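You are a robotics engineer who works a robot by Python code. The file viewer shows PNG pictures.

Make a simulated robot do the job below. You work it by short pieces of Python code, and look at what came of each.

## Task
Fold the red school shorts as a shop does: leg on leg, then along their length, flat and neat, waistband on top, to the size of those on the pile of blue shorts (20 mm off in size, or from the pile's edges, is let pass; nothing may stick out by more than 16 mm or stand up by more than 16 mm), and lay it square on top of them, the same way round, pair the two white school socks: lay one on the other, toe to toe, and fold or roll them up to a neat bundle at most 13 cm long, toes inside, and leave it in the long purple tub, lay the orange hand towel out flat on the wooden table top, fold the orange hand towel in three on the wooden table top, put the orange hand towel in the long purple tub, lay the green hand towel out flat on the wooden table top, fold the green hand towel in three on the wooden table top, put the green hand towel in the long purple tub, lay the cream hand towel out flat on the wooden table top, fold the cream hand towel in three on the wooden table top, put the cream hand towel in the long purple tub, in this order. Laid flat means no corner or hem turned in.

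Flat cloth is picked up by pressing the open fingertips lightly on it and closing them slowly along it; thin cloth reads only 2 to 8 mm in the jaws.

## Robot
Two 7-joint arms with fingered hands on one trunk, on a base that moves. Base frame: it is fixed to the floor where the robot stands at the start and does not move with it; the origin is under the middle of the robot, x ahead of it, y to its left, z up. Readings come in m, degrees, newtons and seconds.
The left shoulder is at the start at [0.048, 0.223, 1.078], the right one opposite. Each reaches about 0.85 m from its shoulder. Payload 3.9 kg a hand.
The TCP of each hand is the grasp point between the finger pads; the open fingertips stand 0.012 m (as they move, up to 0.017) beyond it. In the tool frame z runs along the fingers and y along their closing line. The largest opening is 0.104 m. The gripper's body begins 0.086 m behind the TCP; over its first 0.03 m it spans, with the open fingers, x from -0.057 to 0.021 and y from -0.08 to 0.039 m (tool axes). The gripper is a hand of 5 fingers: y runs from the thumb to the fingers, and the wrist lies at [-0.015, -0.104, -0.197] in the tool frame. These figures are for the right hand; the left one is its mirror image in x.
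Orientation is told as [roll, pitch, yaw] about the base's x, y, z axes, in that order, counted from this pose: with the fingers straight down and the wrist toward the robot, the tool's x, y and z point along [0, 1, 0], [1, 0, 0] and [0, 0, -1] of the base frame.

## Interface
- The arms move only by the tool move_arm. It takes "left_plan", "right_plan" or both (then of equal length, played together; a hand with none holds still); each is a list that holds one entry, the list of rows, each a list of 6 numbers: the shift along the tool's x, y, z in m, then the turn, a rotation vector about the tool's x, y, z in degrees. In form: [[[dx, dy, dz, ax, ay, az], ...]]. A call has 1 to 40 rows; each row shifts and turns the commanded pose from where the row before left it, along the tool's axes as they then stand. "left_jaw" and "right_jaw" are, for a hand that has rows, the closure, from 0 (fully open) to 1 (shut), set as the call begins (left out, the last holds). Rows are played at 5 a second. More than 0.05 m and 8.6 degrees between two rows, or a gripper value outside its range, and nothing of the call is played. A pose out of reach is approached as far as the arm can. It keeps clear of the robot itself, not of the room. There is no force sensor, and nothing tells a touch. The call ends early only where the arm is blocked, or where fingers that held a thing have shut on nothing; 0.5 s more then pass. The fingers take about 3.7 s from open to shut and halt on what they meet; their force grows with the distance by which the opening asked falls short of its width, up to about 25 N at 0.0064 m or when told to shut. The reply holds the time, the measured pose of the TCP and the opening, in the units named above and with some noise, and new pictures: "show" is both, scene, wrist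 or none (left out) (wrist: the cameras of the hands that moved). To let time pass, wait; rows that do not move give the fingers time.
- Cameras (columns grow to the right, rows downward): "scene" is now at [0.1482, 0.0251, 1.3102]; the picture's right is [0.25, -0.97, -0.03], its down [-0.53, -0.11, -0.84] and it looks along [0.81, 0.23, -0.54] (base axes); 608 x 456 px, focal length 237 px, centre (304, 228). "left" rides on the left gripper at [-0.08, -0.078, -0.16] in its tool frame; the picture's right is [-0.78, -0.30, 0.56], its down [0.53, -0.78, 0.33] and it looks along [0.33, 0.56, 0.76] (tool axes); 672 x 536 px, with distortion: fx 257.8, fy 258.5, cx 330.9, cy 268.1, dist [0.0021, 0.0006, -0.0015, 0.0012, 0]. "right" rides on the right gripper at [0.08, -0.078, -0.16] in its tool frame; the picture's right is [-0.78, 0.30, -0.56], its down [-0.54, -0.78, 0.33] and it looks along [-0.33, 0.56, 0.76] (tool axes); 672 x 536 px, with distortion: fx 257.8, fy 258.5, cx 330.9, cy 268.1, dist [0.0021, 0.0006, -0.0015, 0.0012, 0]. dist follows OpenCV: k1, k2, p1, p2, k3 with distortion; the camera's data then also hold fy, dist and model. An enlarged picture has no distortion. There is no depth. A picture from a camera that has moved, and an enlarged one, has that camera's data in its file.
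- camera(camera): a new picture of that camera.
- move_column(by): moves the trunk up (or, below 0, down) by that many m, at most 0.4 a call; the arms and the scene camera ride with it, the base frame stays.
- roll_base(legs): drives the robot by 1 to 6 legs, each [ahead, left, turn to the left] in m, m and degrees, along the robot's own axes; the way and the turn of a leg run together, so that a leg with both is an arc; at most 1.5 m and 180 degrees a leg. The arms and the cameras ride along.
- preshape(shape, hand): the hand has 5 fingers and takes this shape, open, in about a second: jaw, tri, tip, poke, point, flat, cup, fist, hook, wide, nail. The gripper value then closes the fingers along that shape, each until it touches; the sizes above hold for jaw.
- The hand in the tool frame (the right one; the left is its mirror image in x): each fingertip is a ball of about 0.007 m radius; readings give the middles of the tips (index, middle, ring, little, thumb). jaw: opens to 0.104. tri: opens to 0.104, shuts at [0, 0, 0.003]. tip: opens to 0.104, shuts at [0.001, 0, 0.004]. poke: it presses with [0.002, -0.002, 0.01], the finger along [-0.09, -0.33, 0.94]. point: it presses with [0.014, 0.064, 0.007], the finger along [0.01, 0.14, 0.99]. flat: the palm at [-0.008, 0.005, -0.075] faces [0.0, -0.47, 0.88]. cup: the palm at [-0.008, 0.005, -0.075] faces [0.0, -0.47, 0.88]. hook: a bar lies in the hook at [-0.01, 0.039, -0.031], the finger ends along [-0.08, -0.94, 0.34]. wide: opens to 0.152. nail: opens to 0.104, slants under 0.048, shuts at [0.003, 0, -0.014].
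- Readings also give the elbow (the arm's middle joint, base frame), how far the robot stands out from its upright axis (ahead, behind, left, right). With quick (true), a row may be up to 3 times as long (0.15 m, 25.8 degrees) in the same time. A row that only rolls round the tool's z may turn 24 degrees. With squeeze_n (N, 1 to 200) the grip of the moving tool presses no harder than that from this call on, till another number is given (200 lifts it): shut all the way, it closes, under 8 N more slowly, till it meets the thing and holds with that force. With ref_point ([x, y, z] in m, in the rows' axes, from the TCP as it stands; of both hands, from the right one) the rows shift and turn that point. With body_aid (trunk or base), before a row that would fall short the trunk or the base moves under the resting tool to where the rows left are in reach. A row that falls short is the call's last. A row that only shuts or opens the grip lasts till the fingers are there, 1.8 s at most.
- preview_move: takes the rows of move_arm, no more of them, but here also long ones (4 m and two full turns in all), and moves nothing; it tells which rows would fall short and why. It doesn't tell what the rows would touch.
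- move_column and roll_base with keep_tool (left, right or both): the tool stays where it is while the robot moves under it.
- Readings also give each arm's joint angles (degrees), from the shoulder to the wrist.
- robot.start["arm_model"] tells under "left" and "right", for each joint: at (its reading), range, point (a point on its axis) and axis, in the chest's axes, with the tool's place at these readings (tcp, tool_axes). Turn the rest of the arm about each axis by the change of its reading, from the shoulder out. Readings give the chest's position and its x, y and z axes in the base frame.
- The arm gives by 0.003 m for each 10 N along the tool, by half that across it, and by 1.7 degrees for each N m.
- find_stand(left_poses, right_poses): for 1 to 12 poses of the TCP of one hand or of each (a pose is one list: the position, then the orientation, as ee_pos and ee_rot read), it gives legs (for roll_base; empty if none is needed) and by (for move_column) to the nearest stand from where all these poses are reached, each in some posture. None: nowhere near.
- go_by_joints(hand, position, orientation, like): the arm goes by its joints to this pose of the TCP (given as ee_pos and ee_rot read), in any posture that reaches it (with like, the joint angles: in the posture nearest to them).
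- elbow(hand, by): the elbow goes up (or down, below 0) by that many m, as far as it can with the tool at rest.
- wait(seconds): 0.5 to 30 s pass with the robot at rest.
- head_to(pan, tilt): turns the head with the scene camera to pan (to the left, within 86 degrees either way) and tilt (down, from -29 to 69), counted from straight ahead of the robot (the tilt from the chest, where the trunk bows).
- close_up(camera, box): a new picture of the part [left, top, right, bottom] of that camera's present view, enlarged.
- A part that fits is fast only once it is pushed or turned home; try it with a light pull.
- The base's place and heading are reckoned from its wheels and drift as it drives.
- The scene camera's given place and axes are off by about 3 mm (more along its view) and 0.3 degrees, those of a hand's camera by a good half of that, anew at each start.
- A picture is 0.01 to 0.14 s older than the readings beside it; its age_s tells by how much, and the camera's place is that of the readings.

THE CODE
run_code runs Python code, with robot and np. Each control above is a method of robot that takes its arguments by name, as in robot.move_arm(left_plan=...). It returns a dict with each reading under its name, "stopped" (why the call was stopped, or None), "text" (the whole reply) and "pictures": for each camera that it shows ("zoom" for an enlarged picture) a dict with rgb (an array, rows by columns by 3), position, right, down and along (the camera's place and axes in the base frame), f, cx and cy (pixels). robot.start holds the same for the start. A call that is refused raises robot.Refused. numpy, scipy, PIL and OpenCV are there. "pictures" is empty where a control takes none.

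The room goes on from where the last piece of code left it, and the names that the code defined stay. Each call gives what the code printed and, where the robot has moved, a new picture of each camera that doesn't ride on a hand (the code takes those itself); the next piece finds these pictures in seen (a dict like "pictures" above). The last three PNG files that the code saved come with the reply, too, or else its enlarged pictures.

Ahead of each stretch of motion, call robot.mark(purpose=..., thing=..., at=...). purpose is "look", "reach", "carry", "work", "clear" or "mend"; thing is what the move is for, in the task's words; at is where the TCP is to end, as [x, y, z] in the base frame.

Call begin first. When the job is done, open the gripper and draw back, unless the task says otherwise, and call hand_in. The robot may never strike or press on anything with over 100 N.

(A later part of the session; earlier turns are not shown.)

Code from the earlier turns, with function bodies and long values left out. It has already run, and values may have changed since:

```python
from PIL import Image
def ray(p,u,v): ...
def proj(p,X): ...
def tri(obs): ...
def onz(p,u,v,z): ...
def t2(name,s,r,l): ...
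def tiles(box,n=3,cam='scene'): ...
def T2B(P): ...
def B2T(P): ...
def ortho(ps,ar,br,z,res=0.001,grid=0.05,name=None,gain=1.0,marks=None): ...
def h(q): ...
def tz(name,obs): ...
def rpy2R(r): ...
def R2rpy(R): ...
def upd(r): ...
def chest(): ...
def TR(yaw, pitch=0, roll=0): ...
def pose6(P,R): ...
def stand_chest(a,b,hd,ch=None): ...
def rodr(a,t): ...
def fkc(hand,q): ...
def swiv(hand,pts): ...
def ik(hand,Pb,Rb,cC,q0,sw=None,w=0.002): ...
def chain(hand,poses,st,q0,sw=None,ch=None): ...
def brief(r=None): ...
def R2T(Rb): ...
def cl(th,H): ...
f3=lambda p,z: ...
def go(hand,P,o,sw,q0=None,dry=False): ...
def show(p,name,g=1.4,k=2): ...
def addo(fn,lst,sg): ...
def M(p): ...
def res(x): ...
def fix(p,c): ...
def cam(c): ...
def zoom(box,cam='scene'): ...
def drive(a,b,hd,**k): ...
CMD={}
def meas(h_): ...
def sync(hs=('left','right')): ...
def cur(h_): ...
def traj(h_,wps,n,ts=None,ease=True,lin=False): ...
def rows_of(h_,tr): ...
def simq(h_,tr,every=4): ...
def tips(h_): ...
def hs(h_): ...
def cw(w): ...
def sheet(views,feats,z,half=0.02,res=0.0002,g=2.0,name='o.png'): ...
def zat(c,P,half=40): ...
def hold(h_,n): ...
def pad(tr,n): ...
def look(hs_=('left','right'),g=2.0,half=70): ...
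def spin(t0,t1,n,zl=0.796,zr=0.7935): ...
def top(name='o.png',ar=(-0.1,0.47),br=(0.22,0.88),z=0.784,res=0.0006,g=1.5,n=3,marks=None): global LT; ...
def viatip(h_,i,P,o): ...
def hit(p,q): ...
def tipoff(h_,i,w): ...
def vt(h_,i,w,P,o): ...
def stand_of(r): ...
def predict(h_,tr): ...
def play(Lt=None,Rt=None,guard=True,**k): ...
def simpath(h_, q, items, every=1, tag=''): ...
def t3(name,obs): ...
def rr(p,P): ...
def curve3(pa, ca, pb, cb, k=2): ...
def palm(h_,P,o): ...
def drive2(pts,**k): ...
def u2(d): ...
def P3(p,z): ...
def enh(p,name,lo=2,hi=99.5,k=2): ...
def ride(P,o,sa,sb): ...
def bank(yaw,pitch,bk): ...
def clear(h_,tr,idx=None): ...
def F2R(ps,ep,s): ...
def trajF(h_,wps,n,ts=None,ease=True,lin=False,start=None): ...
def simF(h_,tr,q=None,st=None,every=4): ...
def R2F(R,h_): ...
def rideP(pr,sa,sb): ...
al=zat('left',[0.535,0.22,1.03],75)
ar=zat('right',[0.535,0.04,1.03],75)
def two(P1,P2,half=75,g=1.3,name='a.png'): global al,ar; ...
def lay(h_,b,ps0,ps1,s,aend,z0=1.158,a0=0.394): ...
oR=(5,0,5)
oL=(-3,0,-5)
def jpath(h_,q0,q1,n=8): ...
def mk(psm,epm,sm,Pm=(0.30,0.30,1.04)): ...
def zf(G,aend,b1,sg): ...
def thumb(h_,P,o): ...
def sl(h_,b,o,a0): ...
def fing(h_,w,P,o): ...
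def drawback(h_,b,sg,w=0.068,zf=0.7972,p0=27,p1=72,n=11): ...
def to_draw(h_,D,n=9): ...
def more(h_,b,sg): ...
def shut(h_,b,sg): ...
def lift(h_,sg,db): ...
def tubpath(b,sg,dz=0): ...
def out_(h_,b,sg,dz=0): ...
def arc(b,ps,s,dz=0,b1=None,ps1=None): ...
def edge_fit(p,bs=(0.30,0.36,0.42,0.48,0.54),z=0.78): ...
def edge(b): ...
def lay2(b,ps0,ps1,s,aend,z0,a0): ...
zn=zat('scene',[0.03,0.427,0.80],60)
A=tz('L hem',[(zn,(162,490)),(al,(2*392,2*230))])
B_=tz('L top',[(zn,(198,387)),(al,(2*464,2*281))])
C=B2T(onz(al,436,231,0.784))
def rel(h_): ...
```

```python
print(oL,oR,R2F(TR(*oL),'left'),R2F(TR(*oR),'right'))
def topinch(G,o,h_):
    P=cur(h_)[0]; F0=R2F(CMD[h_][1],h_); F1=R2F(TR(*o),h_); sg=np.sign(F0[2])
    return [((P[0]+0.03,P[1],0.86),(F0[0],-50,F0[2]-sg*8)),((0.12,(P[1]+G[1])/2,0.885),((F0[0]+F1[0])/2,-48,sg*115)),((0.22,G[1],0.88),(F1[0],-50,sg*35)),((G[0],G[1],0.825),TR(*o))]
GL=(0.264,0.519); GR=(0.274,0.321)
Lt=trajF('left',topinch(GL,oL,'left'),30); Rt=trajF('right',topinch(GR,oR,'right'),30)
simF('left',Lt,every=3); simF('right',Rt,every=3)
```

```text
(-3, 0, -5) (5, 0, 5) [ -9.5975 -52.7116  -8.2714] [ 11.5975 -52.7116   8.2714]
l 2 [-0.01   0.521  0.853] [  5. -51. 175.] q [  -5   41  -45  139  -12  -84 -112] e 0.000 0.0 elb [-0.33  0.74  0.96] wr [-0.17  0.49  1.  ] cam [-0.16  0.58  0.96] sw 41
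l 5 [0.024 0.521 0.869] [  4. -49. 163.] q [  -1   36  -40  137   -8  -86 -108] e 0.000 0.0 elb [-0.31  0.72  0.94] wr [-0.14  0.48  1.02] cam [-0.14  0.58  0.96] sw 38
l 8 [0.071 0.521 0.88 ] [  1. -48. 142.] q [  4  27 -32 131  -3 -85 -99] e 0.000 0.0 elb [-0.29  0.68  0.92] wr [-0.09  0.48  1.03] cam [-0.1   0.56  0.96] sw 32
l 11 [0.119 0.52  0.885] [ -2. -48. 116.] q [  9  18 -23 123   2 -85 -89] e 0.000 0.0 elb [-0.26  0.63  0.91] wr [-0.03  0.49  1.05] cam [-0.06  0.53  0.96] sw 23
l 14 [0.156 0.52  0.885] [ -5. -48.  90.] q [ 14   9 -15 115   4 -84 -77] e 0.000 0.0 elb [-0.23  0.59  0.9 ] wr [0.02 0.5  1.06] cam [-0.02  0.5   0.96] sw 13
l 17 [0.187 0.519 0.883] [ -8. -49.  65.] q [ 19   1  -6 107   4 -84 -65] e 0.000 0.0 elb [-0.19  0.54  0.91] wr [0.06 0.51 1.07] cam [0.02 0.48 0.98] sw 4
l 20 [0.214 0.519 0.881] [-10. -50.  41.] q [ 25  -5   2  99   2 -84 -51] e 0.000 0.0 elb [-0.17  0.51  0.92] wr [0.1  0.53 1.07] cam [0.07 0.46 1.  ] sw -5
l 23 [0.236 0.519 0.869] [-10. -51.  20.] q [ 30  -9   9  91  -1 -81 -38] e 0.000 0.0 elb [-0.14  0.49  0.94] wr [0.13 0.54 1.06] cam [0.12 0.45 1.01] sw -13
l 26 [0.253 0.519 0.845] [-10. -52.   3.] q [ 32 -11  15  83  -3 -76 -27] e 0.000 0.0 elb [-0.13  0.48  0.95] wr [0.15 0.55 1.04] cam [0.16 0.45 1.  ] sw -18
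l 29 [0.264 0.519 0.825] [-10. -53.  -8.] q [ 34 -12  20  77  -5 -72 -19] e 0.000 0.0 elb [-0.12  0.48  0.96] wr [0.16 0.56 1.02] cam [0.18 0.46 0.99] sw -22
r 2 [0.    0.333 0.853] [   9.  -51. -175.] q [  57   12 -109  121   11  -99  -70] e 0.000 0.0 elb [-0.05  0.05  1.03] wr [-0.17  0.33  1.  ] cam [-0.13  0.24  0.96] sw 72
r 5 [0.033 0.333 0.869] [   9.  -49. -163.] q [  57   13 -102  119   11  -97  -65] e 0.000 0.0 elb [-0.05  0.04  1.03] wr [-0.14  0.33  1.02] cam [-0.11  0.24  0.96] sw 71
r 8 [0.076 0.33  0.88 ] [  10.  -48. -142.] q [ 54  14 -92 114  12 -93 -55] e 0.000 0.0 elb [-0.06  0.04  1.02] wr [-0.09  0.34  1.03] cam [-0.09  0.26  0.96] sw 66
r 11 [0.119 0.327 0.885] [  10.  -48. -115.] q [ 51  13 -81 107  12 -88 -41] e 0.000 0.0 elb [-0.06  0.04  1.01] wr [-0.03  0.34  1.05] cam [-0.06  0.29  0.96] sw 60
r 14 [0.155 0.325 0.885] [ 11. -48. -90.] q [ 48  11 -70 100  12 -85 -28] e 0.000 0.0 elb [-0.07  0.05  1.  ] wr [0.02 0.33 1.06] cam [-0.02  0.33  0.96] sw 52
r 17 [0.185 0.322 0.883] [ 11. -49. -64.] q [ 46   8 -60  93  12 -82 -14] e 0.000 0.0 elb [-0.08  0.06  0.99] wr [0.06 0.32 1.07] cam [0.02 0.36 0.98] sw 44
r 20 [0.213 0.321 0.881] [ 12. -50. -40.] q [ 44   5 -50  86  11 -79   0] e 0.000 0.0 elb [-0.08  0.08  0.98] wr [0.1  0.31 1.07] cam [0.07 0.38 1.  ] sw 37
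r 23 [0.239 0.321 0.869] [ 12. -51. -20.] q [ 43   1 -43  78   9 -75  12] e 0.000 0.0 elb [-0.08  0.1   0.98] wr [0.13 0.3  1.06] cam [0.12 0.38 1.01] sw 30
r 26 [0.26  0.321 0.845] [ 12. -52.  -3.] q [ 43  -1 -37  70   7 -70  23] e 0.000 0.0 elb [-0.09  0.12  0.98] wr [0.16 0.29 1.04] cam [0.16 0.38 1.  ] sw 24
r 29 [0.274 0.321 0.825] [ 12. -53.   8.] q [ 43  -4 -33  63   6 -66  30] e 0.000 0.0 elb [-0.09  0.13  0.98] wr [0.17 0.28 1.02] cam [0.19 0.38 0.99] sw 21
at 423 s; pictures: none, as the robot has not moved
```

```python
robot.mark(purpose='reach',thing='green hand towel',at=list(map(float,T2B([0.269,0.42,0.793]))))
def topinch(G,o,h_):
    P=cur(h_)[0]; F0=R2F(CMD[h_][1],h_); F1=R2F(TR(*o),h_); sg=np.sign(F0[2])
    return [((P[0]+0.015,P[1],0.865),(F0[0],-50,F0[2]-sg*5)),((0.12,(P[1]+G[1])/2,0.89),((F0[0]+F1[0])/2,-48,sg*115)),((0.22,G[1],0.88),(F1[0],-50,sg*35)),((G[0],G[1],0.812),TR(*o))]
Lt=trajF('left',topinch(GL,oL,'left'),30); Rt=trajF('right',topinch(GR,oR,'right'),30)
play(Lt,Rt,lj=cw(0.052),rj=cw(0.052))
two([0.264,0.519,0.79],[0.274,0.321,0.79],110,1.6)
```

```text
t 430.3
l P [0.2654 0.5193 0.8115] dev mm [ 1.4  0.3 -0.5] ypr [-3.  -0.1 -5.3] w 0.0517 tipz [801.8 799.3 800.7 812.1 801.9] q [ 33  13 -15  76  18 -67  10] elb [-0.13  0.61  0.95]
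r P [0.2746 0.3219 0.812 ] dev mm [0.6 0.9 0. ] ypr [5.  0.1 5. ] w 0.0513 tipz [802.1 799.7 802.1 813.3 802.5] q [ 44  -1 -39  62   9 -64  34] elb [-0.08  0.11  0.98]
at 430 s; pictures: scene, a.png
```

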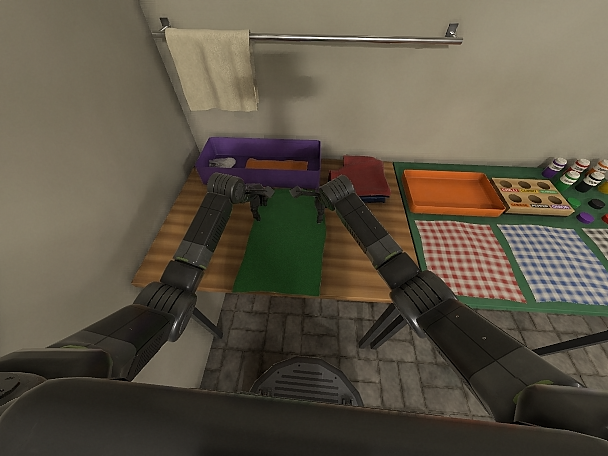

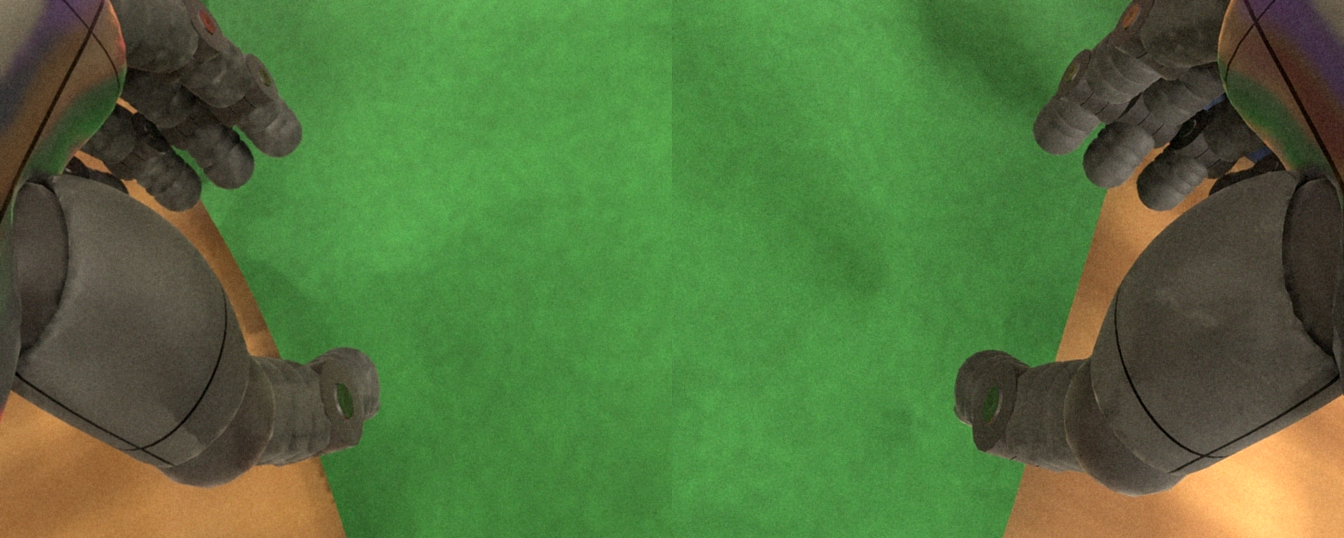

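```python
Lt=traj('left',[((GL[0],GL[1],0.7928),oL)],4); Rt=traj('right',[((GR[0],GR[1],0.7928),oR)],4)
play(Lt,Rt)
play(hold('left',11),hold('right',11),lj=1,rj=1)
two([0.264,0.519,0.80],[0.274,0.321,0.80],110,1.6)
o=top('o.png',(-0.06,0.46),(0.24,0.62),0.784,0.0005,1.5)
```

```text
t 431.6
l P [0.2654 0.5191 0.7944] dev mm [1.4 0.1 1.6] ypr [-3.   0.1 -5.2] w 0.052 tipz [784.8 782.9 783.8 795.2 784.7] q [ 32  13 -15  74  18 -64  10] elb [-0.13  0.61  0.95]
r P [0.2751 0.3213 0.7946] dev mm [1.1 0.3 1.8] ypr [5.  0.3 4.9] w 0.052 tipz [784.8 783.8 784.9 796.1 784.7] q [ 43  -2 -39  59   8 -60  34] elb [-0.08  0.12  0.98]
t 436.5
l P [0.2655 0.5181 0.7953] dev mm [ 1.5 -0.9  2.5] ypr [-3.1  0.1 -5.4] w 0.0 tipz [783.6 782.9 785.7 795.8 784.7] q [ 32  12 -15  74  18 -64  10] elb [-0.13  0.61  0.95]
r P [0.275  0.3216 0.7953] dev mm [1.  0.6 2.5] ypr [5.  0.2 5. ] w 0.0 tipz [785.2 783.1 784.1 797.5 784.6] q [ 43  -2 -39  59   8 -60  34] elb [-0.08  0.12  0.98]
at 437 s; pictures: scene, a.png, o.png
```

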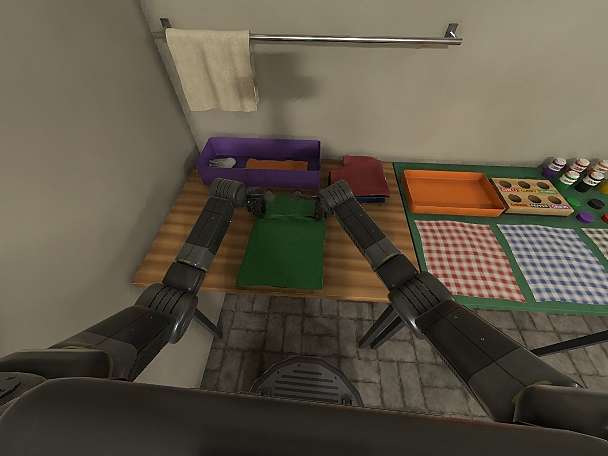

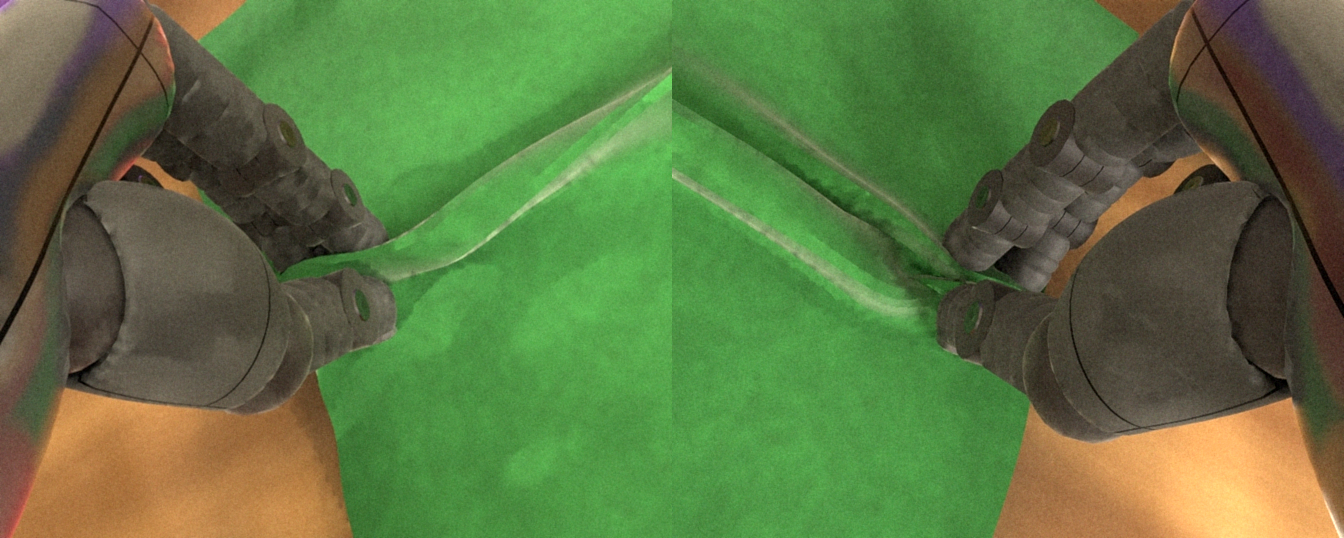

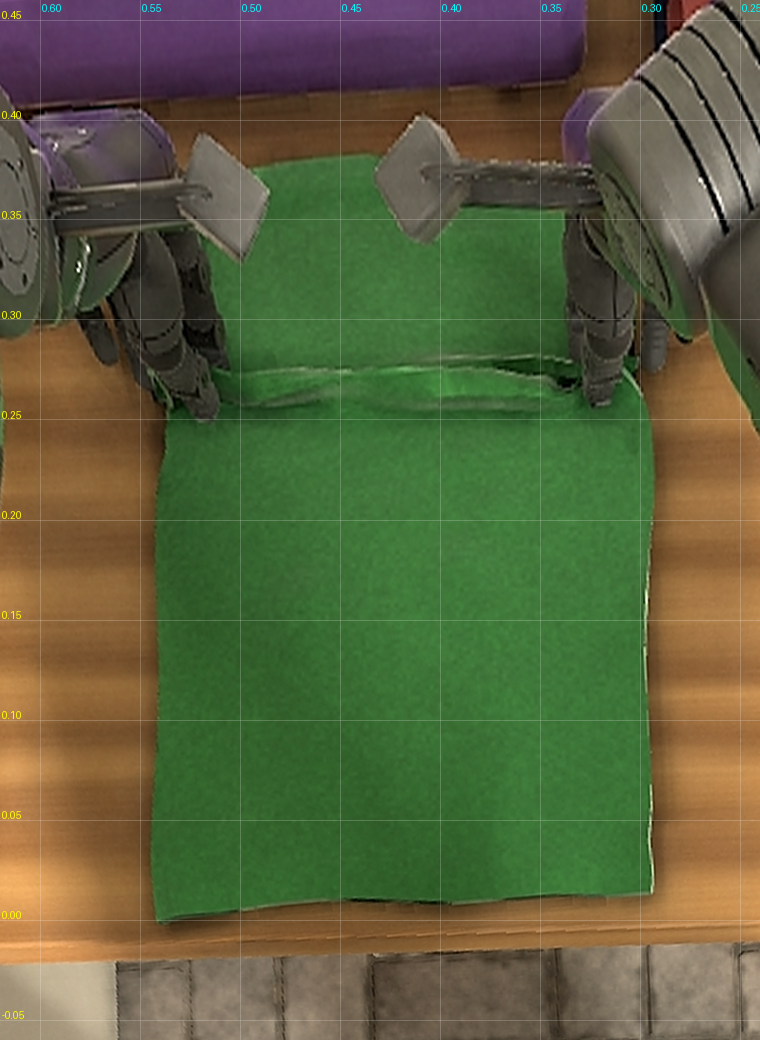

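```python
robot.mark(purpose='work',thing='green hand towel',at=list(map(float,T2B([0.03,0.42,0.805]))))
Lt=trajF('left',zf(GL,0.026,0.520,-1),22); Rt=trajF('right',zf(GR,0.035,0.320,1),22)
play(Lt,Rt)
two([0.03,0.519,0.795],[0.035,0.321,0.795],130,1.6)
o=top('o.png',(-0.06,0.26),(0.24,0.62),0.788,0.0004,1.5)
```

```text
t 442.1
l P [0.0279 0.5202 0.805 ] dev mm [1.9 0.2 0. ] ypr [ 0.9 40.9 -7. ] w 0.0 tipz [799.4 798.4 795.7 803.  788.8] q [-32   9  -3 118  -7  -7  18] elb [-0.47  0.59  0.93]
r P [0.0352 0.3209 0.8045] dev mm [ 0.2  0.9 -0.5] ypr [ 0.8 41.   7.3] w 0.0 tipz [798.2 796.9 793.8 804.4 787.5] q [  3  19 -64 107 -66 -60  88] elb [-0.29  0.    0.9 ]
at 442 s; pictures: scene, a.png, o.png
```

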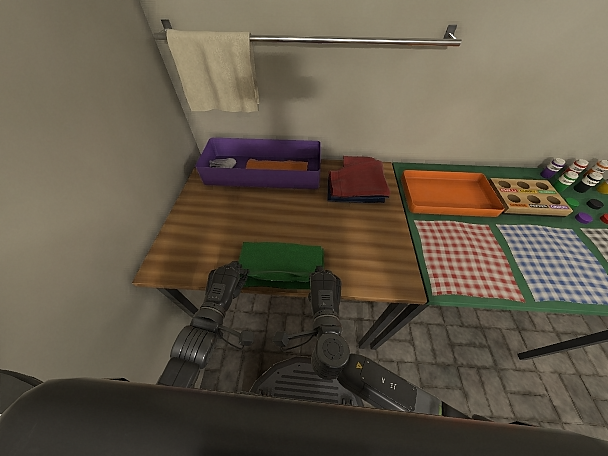

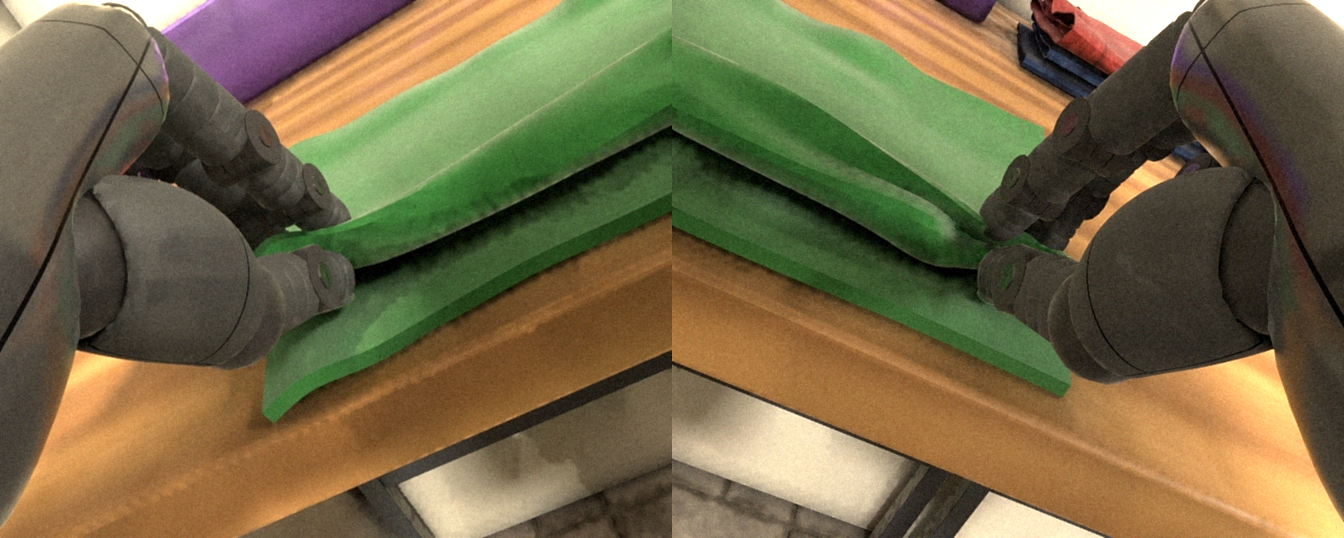

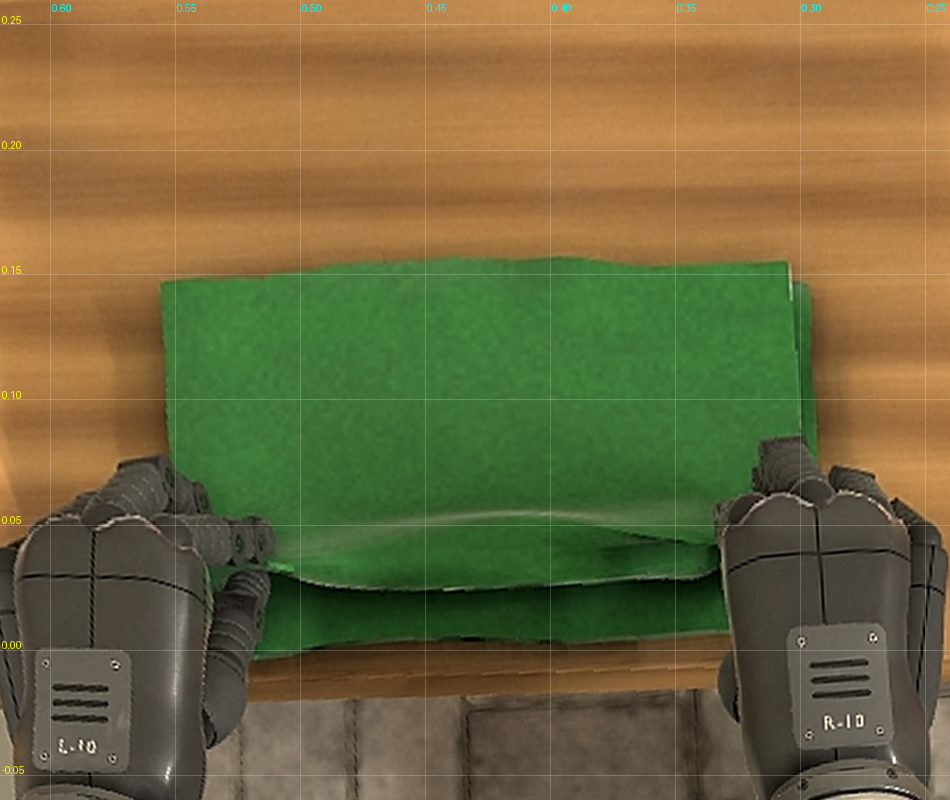

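```python
def nudge(h_,d,n=3,**k):
    P=cur(h_)[0]; return trajF(h_,[(P+np.array(d),None)],n,**k)
play(nudge('left',[-0.009,0,0.007]),nudge('right',[-0.009,0,0.007]),quiet=True)
robot.mark(purpose='clear',thing='green hand towel',at=list(map(float,T2B([0.0,0.42,0.85]))))
def rel2(h_):
    P=cur(h_)[0]
    return trajF(h_,[(P+[-0.002,0,0.002],None),(P+[-0.018,0,0.010],None),(P+[-0.026,0,0.04],None)],10,ts=[.35,.68,1],ease=False)
play(rel2('left'),rel2('right'),lj=cw(0.02),rj=cw(0.02))
two([0.03,0.50,0.79],[0.035,0.34,0.79],130,1.6)
o=top('o.png',(-0.06,0.26),(0.24,0.62),0.790,0.0004,1.5)
```

```text
t 446.4
l P [-0.0072  0.5201  0.8519] dev mm [ 1.8  0.1 -0.1] ypr [ 0.9 40.9 -7. ] w 0.0196 tipz [854.  852.3 853.8 862.5 830.8] q [-40   9  -2 130  -7 -11  18] elb [-0.51  0.59  0.96]
r P [0.0003 0.3208 0.8514] dev mm [ 0.3  0.8 -0.6] ypr [ 0.8 40.9  7.2] w 0.0177 tipz [853.6 851.5 853.6 861.7 831. ] q [ -1  20 -66 118 -66 -65  80] elb [-0.31 -0.    0.9 ]
at 446 s; pictures: scene, a.png, o.png
```

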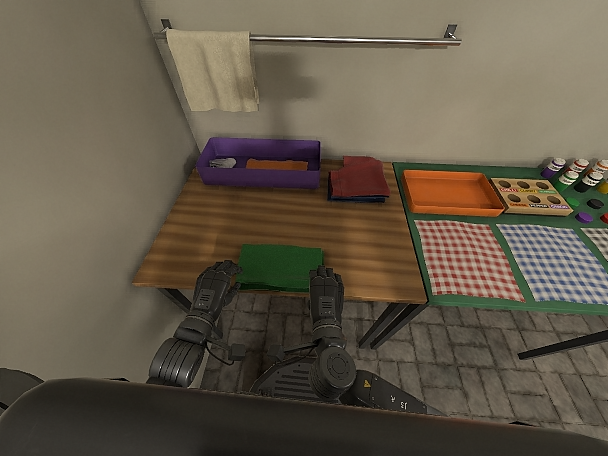

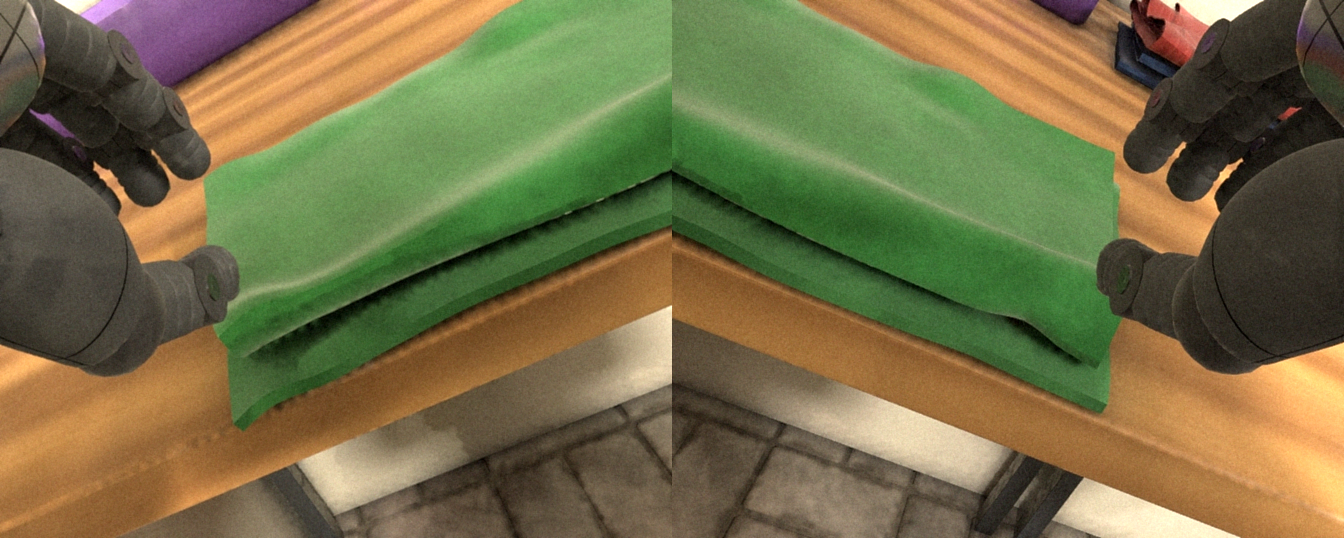

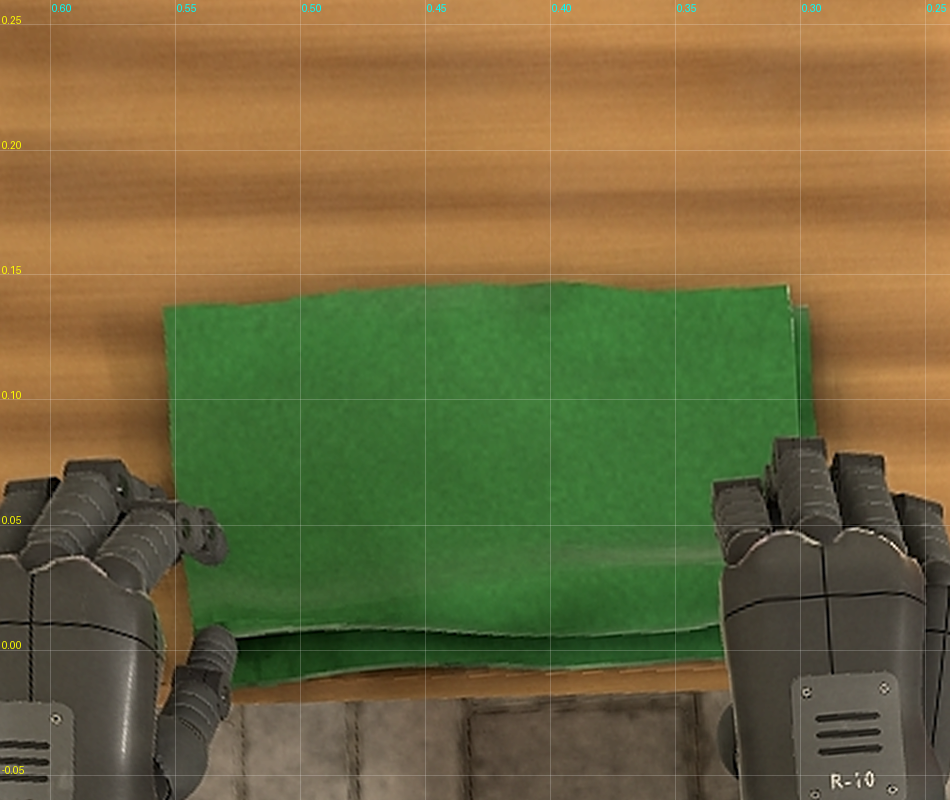

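```python
robot.mark(purpose='reach',thing='green hand towel',at=list(map(float,T2B([-0.015,0.42,0.794]))))
bL,bR=0.516,0.328
DL=drawback('left',bL,-1); DR=drawback('right',bR,1)
play(to_draw('left',DL),to_draw('right',DR),lj=cw(0.068),rj=cw(0.068))
print(tips('left'),tips('right'))
two([0.02,0.51,0.785],[0.025,0.335,0.785],130,1.6)
```

```text
t 449.1
l P [0.0138 0.5135 0.7828] dev mm [2.  0.2 0.4] ypr [ 0.7 27.3 -5.7] w 0.0702 tipz [791.4 790.2 792.3 803.1 754.3] q [-30  12  -7 122  -8 -26  23] elb [-0.46  0.61  0.93]
r P [0.018  0.33   0.7825] dev mm [0.8 0.6 0.1] ypr [ 1.1 27.4  5.9] w 0.0702 tipz [791.8 789.  790.8 801.5 754.1] q [  3  16 -63 110 -49 -65  75] elb [-0.29  0.02  0.9 ]
[[ 0.0515  0.508   0.7984]
 [ 0.053   0.5242  0.7972]
 [ 0.0516  0.5415  0.7993]
 [ 0.0472  0.5578  0.8101]
 [-0.0225  0.5126  0.7613]] [[ 0.0549  0.3365  0.7988]
 [ 0.0567  0.3202  0.796 ]
 [ 0.057   0.3028  0.7978]
 [ 0.0528  0.2869  0.8085]
 [-0.0183  0.3289  0.7611]]
at 449 s; pictures: scene, a.png
```

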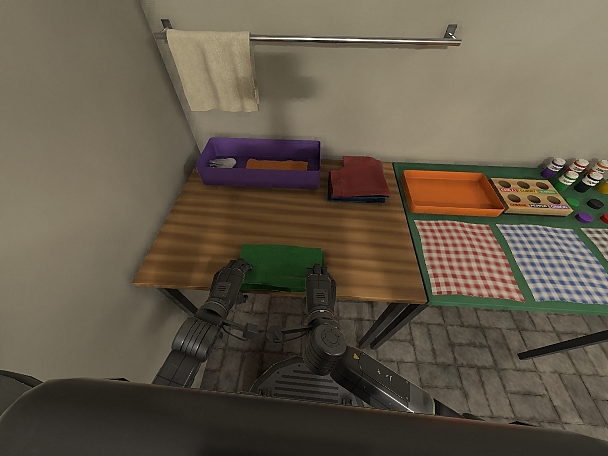

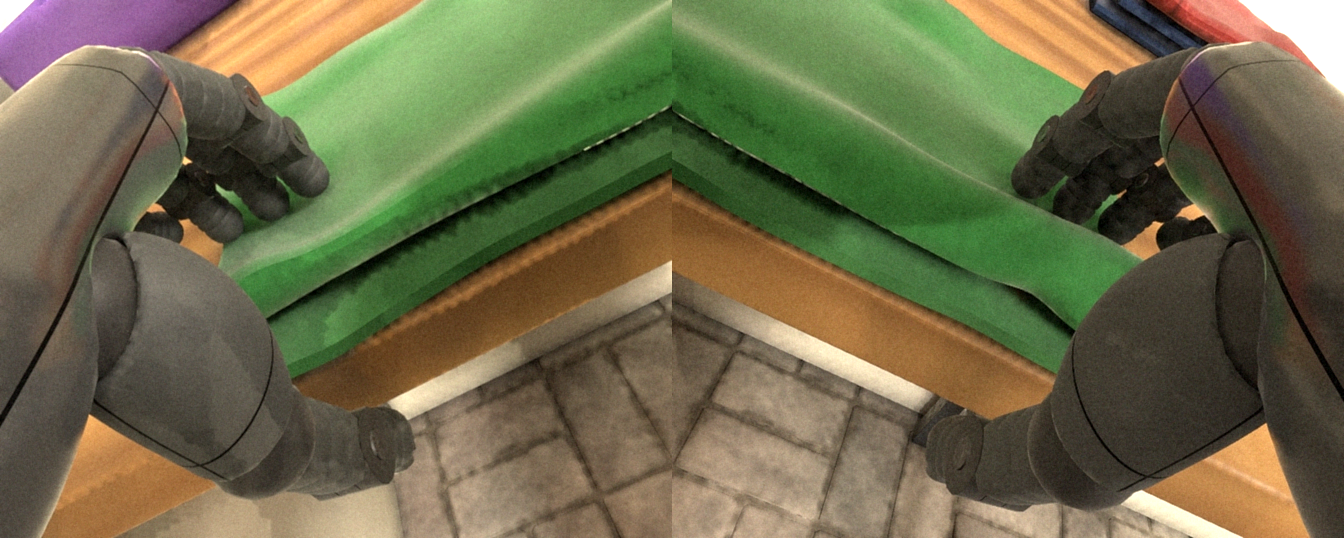

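```python
play(DL[1:],DR[1:])
two([-0.02,0.51,0.785],[-0.02,0.335,0.785],130,1.6)
o=top('o.png',(-0.10,0.20),(0.24,0.62),0.790,0.0004,1.5)
```

```text
t 451.7
l P [-0.0121  0.5138  0.7596] dev mm [2.1 0.2 0.1] ypr [ 0.3 72.1 -5.3] w 0.0699 tipz [791.  790.5 791.9 795.9 711.7] q [-28   2  -1  82  -3  56   5] elb [-0.46  0.55  0.92]
r P [-0.0082  0.3307  0.7597] dev mm [0.6 0.9 0.2] ypr [ 1.2 72.1  6. ] w 0.0699 tipz [790.3 789.4 790.8 795.  711.9] q [   4   11  -76   70 -112  -82  128] elb [-0.29  0.05  0.89]
at 452 s; pictures: scene, a.png, o.png
```

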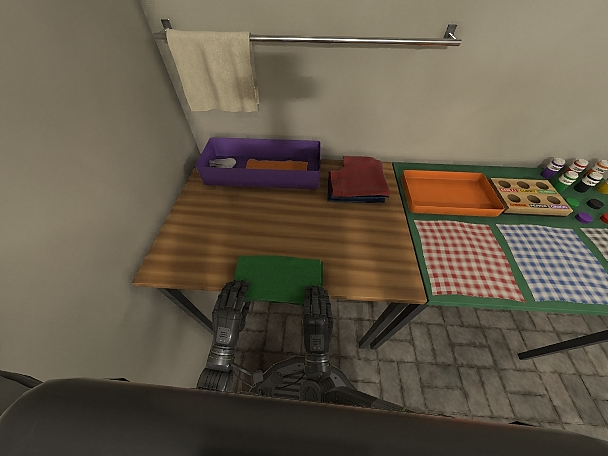

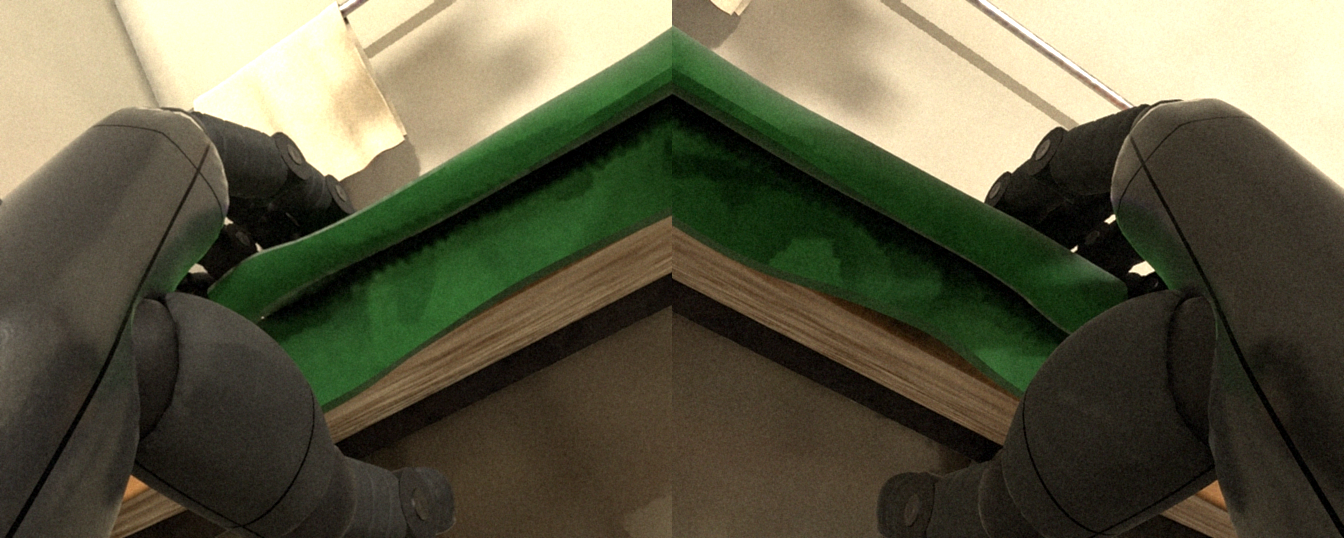

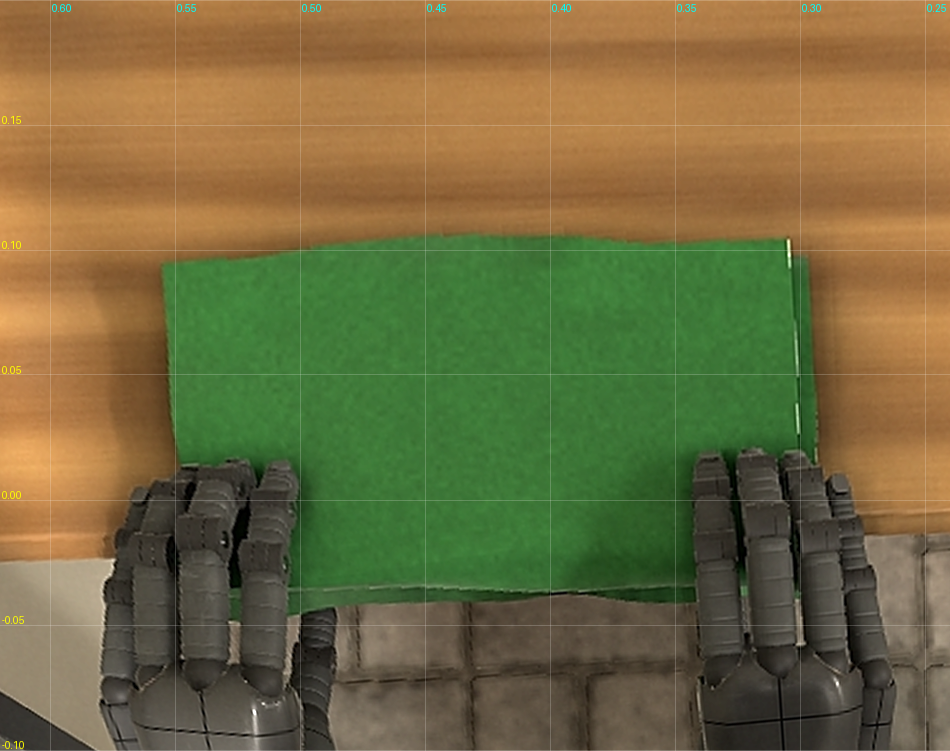

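```python
def shut2(h_,b,sg):
    P=cur(h_)[0]; Pe=np.array([edge(b)-0.012,P[1],0.794])
    return pad(trajF(h_,[(P+(Pe-P)*0.25,None),(Pe,TR(1,74,sg*6))],11,ts=[.15,1],ease=False,lin=True),13)
play(shut2('left',bL,-1),shut2('right',bR,1),lj=1,rj=1)
two([-0.03,0.51,0.79],[-0.03,0.335,0.79],130,2.0)
o=top('o.png',(-0.10,0.20),(0.24,0.62),0.790,0.0004,1.5)
```

```text
t 454.9
l P [-0.0185  0.5141  0.7943] dev mm [2.3 0.4 0.3] ypr [ 0.5 73.9 -5.5] w 0.0 tipz [789.9 790.2 787.9 790.7 772.7] q [-30  13 -13  90  17  55  -9] elb [-0.47  0.61  0.93]
r P [-0.0142  0.3305  0.794 ] dev mm [1.2 0.7 0. ] ypr [ 1.8 74.2  5.3] w 0.0009 tipz [791.  789.1 786.9 829.6 771.4] q [   3   14  -77   78 -113  -81  123] elb [-0.3   0.03  0.89]
at 455 s; pictures: scene, a.png, o.png
```

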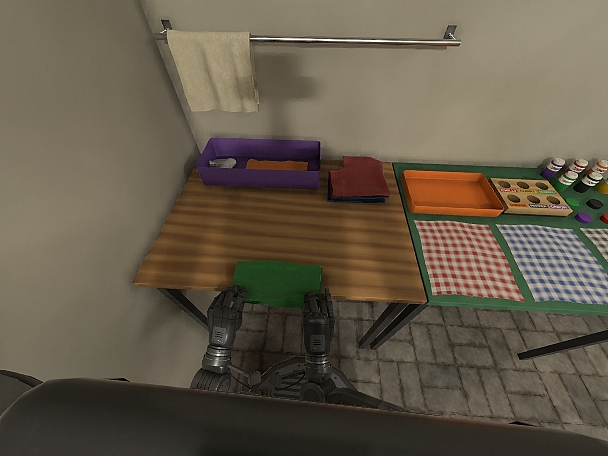

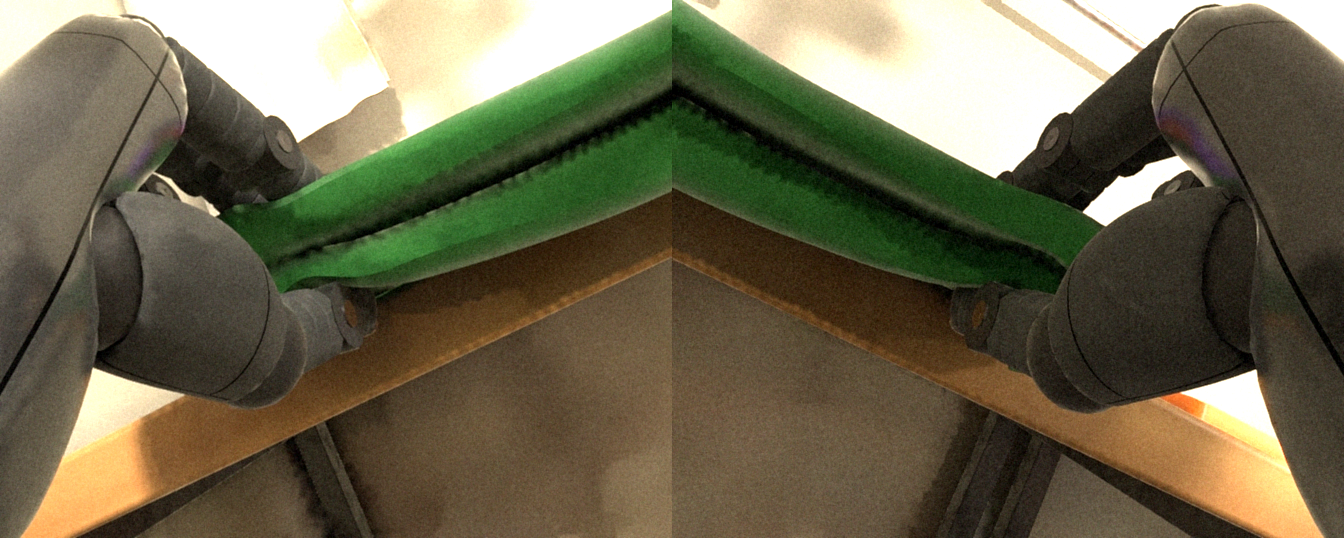

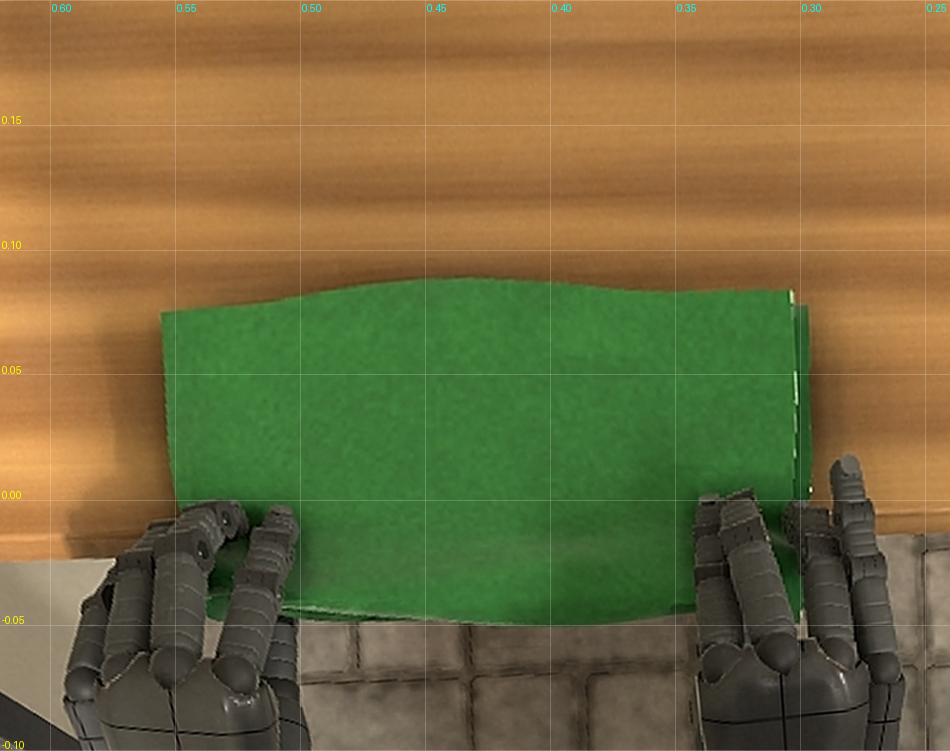

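```python
robot.mark(purpose='carry',thing='green hand towel',at=list(map(float,T2B([0.115,0.46,1.02]))))
play(lift('left',-1,0.04),lift('right',1,0.04))
pl=cam('left'); pr_=cam('right')
Image.fromarray(np.clip(np.hstack([pl['rgb'],pr_['rgb']])*1.6,0,255).astype(np.uint8)).save('b.png')
two(cur('left')[0]+[0,-0.03,0],cur('right')[0]+[0,0.03,0],110,1.9)
```

```text
t 459.0
l P [0.1112 0.554  1.0185] dev mm [ 2.   0.4 -0.5] ypr [ 1.1 50.1 -6.3] w 0.0 tipz [1011.1 1008.6 1010.1 1017.3  998.2] q [-10  10   6 138  14 -40   3] elb [-0.36  0.6   0.89]
r P [0.1157 0.3707 1.018 ] dev mm [ 1.1  0.9 -1. ] ypr [ 1.3 50.   5.7] w 0.0 tipz [1011.  1009.6 1008.8 1047.3  997.1] q [ 17   2 -56 119 -51 -68  53] elb [-0.21  0.1   0.9 ]
at 460 s; pictures: scene, b.png, a.png
```

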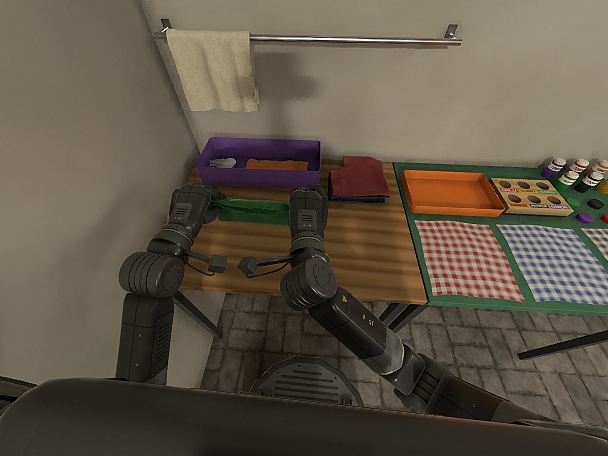

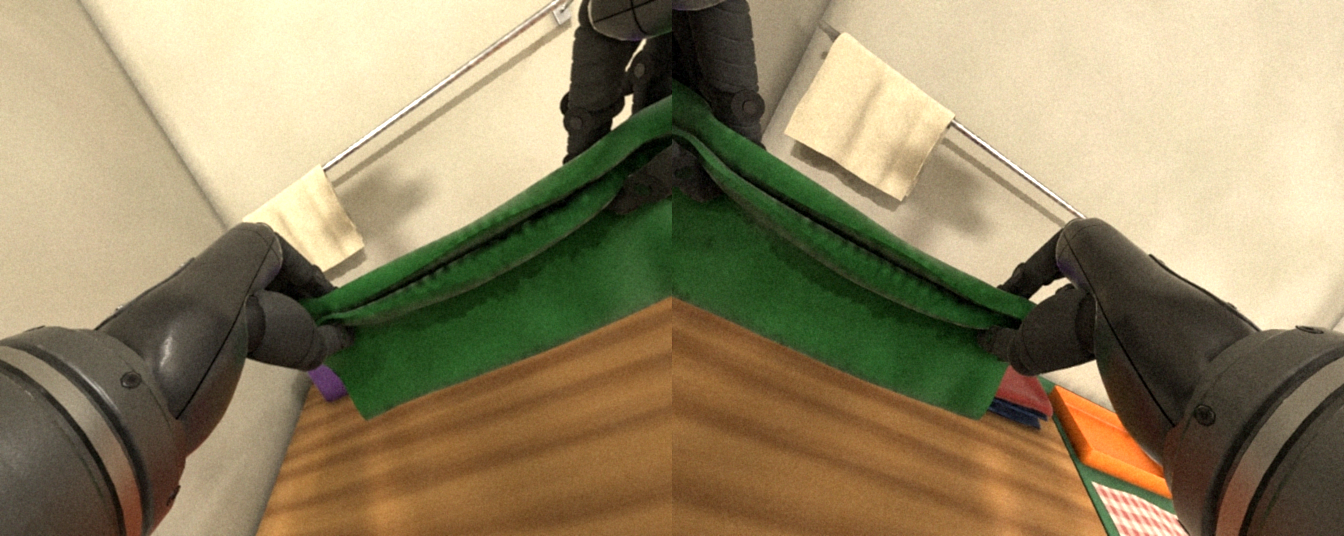

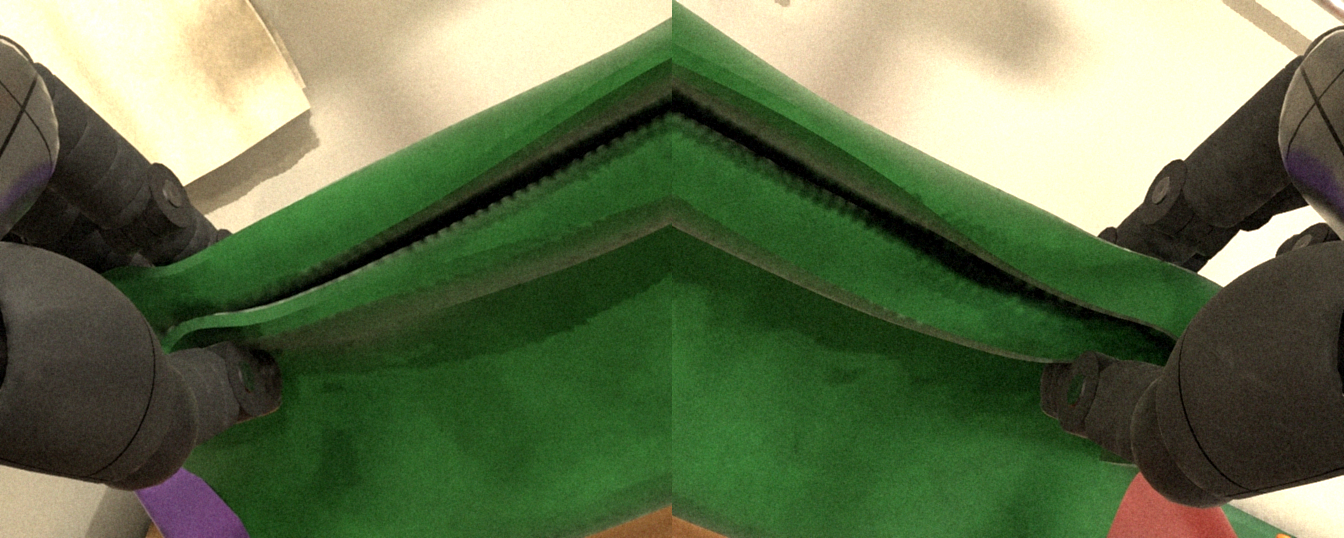

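```python
Pm=(cur('left')[0]+cur('right')[0])/2
zq=zat('scene',Pm+[-0.01,0,0],50); show(zq,'s.png',2.4,2)
q1=zat('left',Pm+[-0.02,0.045,0],110); show(q1,'l.png',2.6,1.6)
q2=zat('right',Pm+[-0.02,-0.045,0],110); show(q2,'r.png',2.6,1.6)
```

```text
at 460 s; pictures: s.png, l.png, r.png
```

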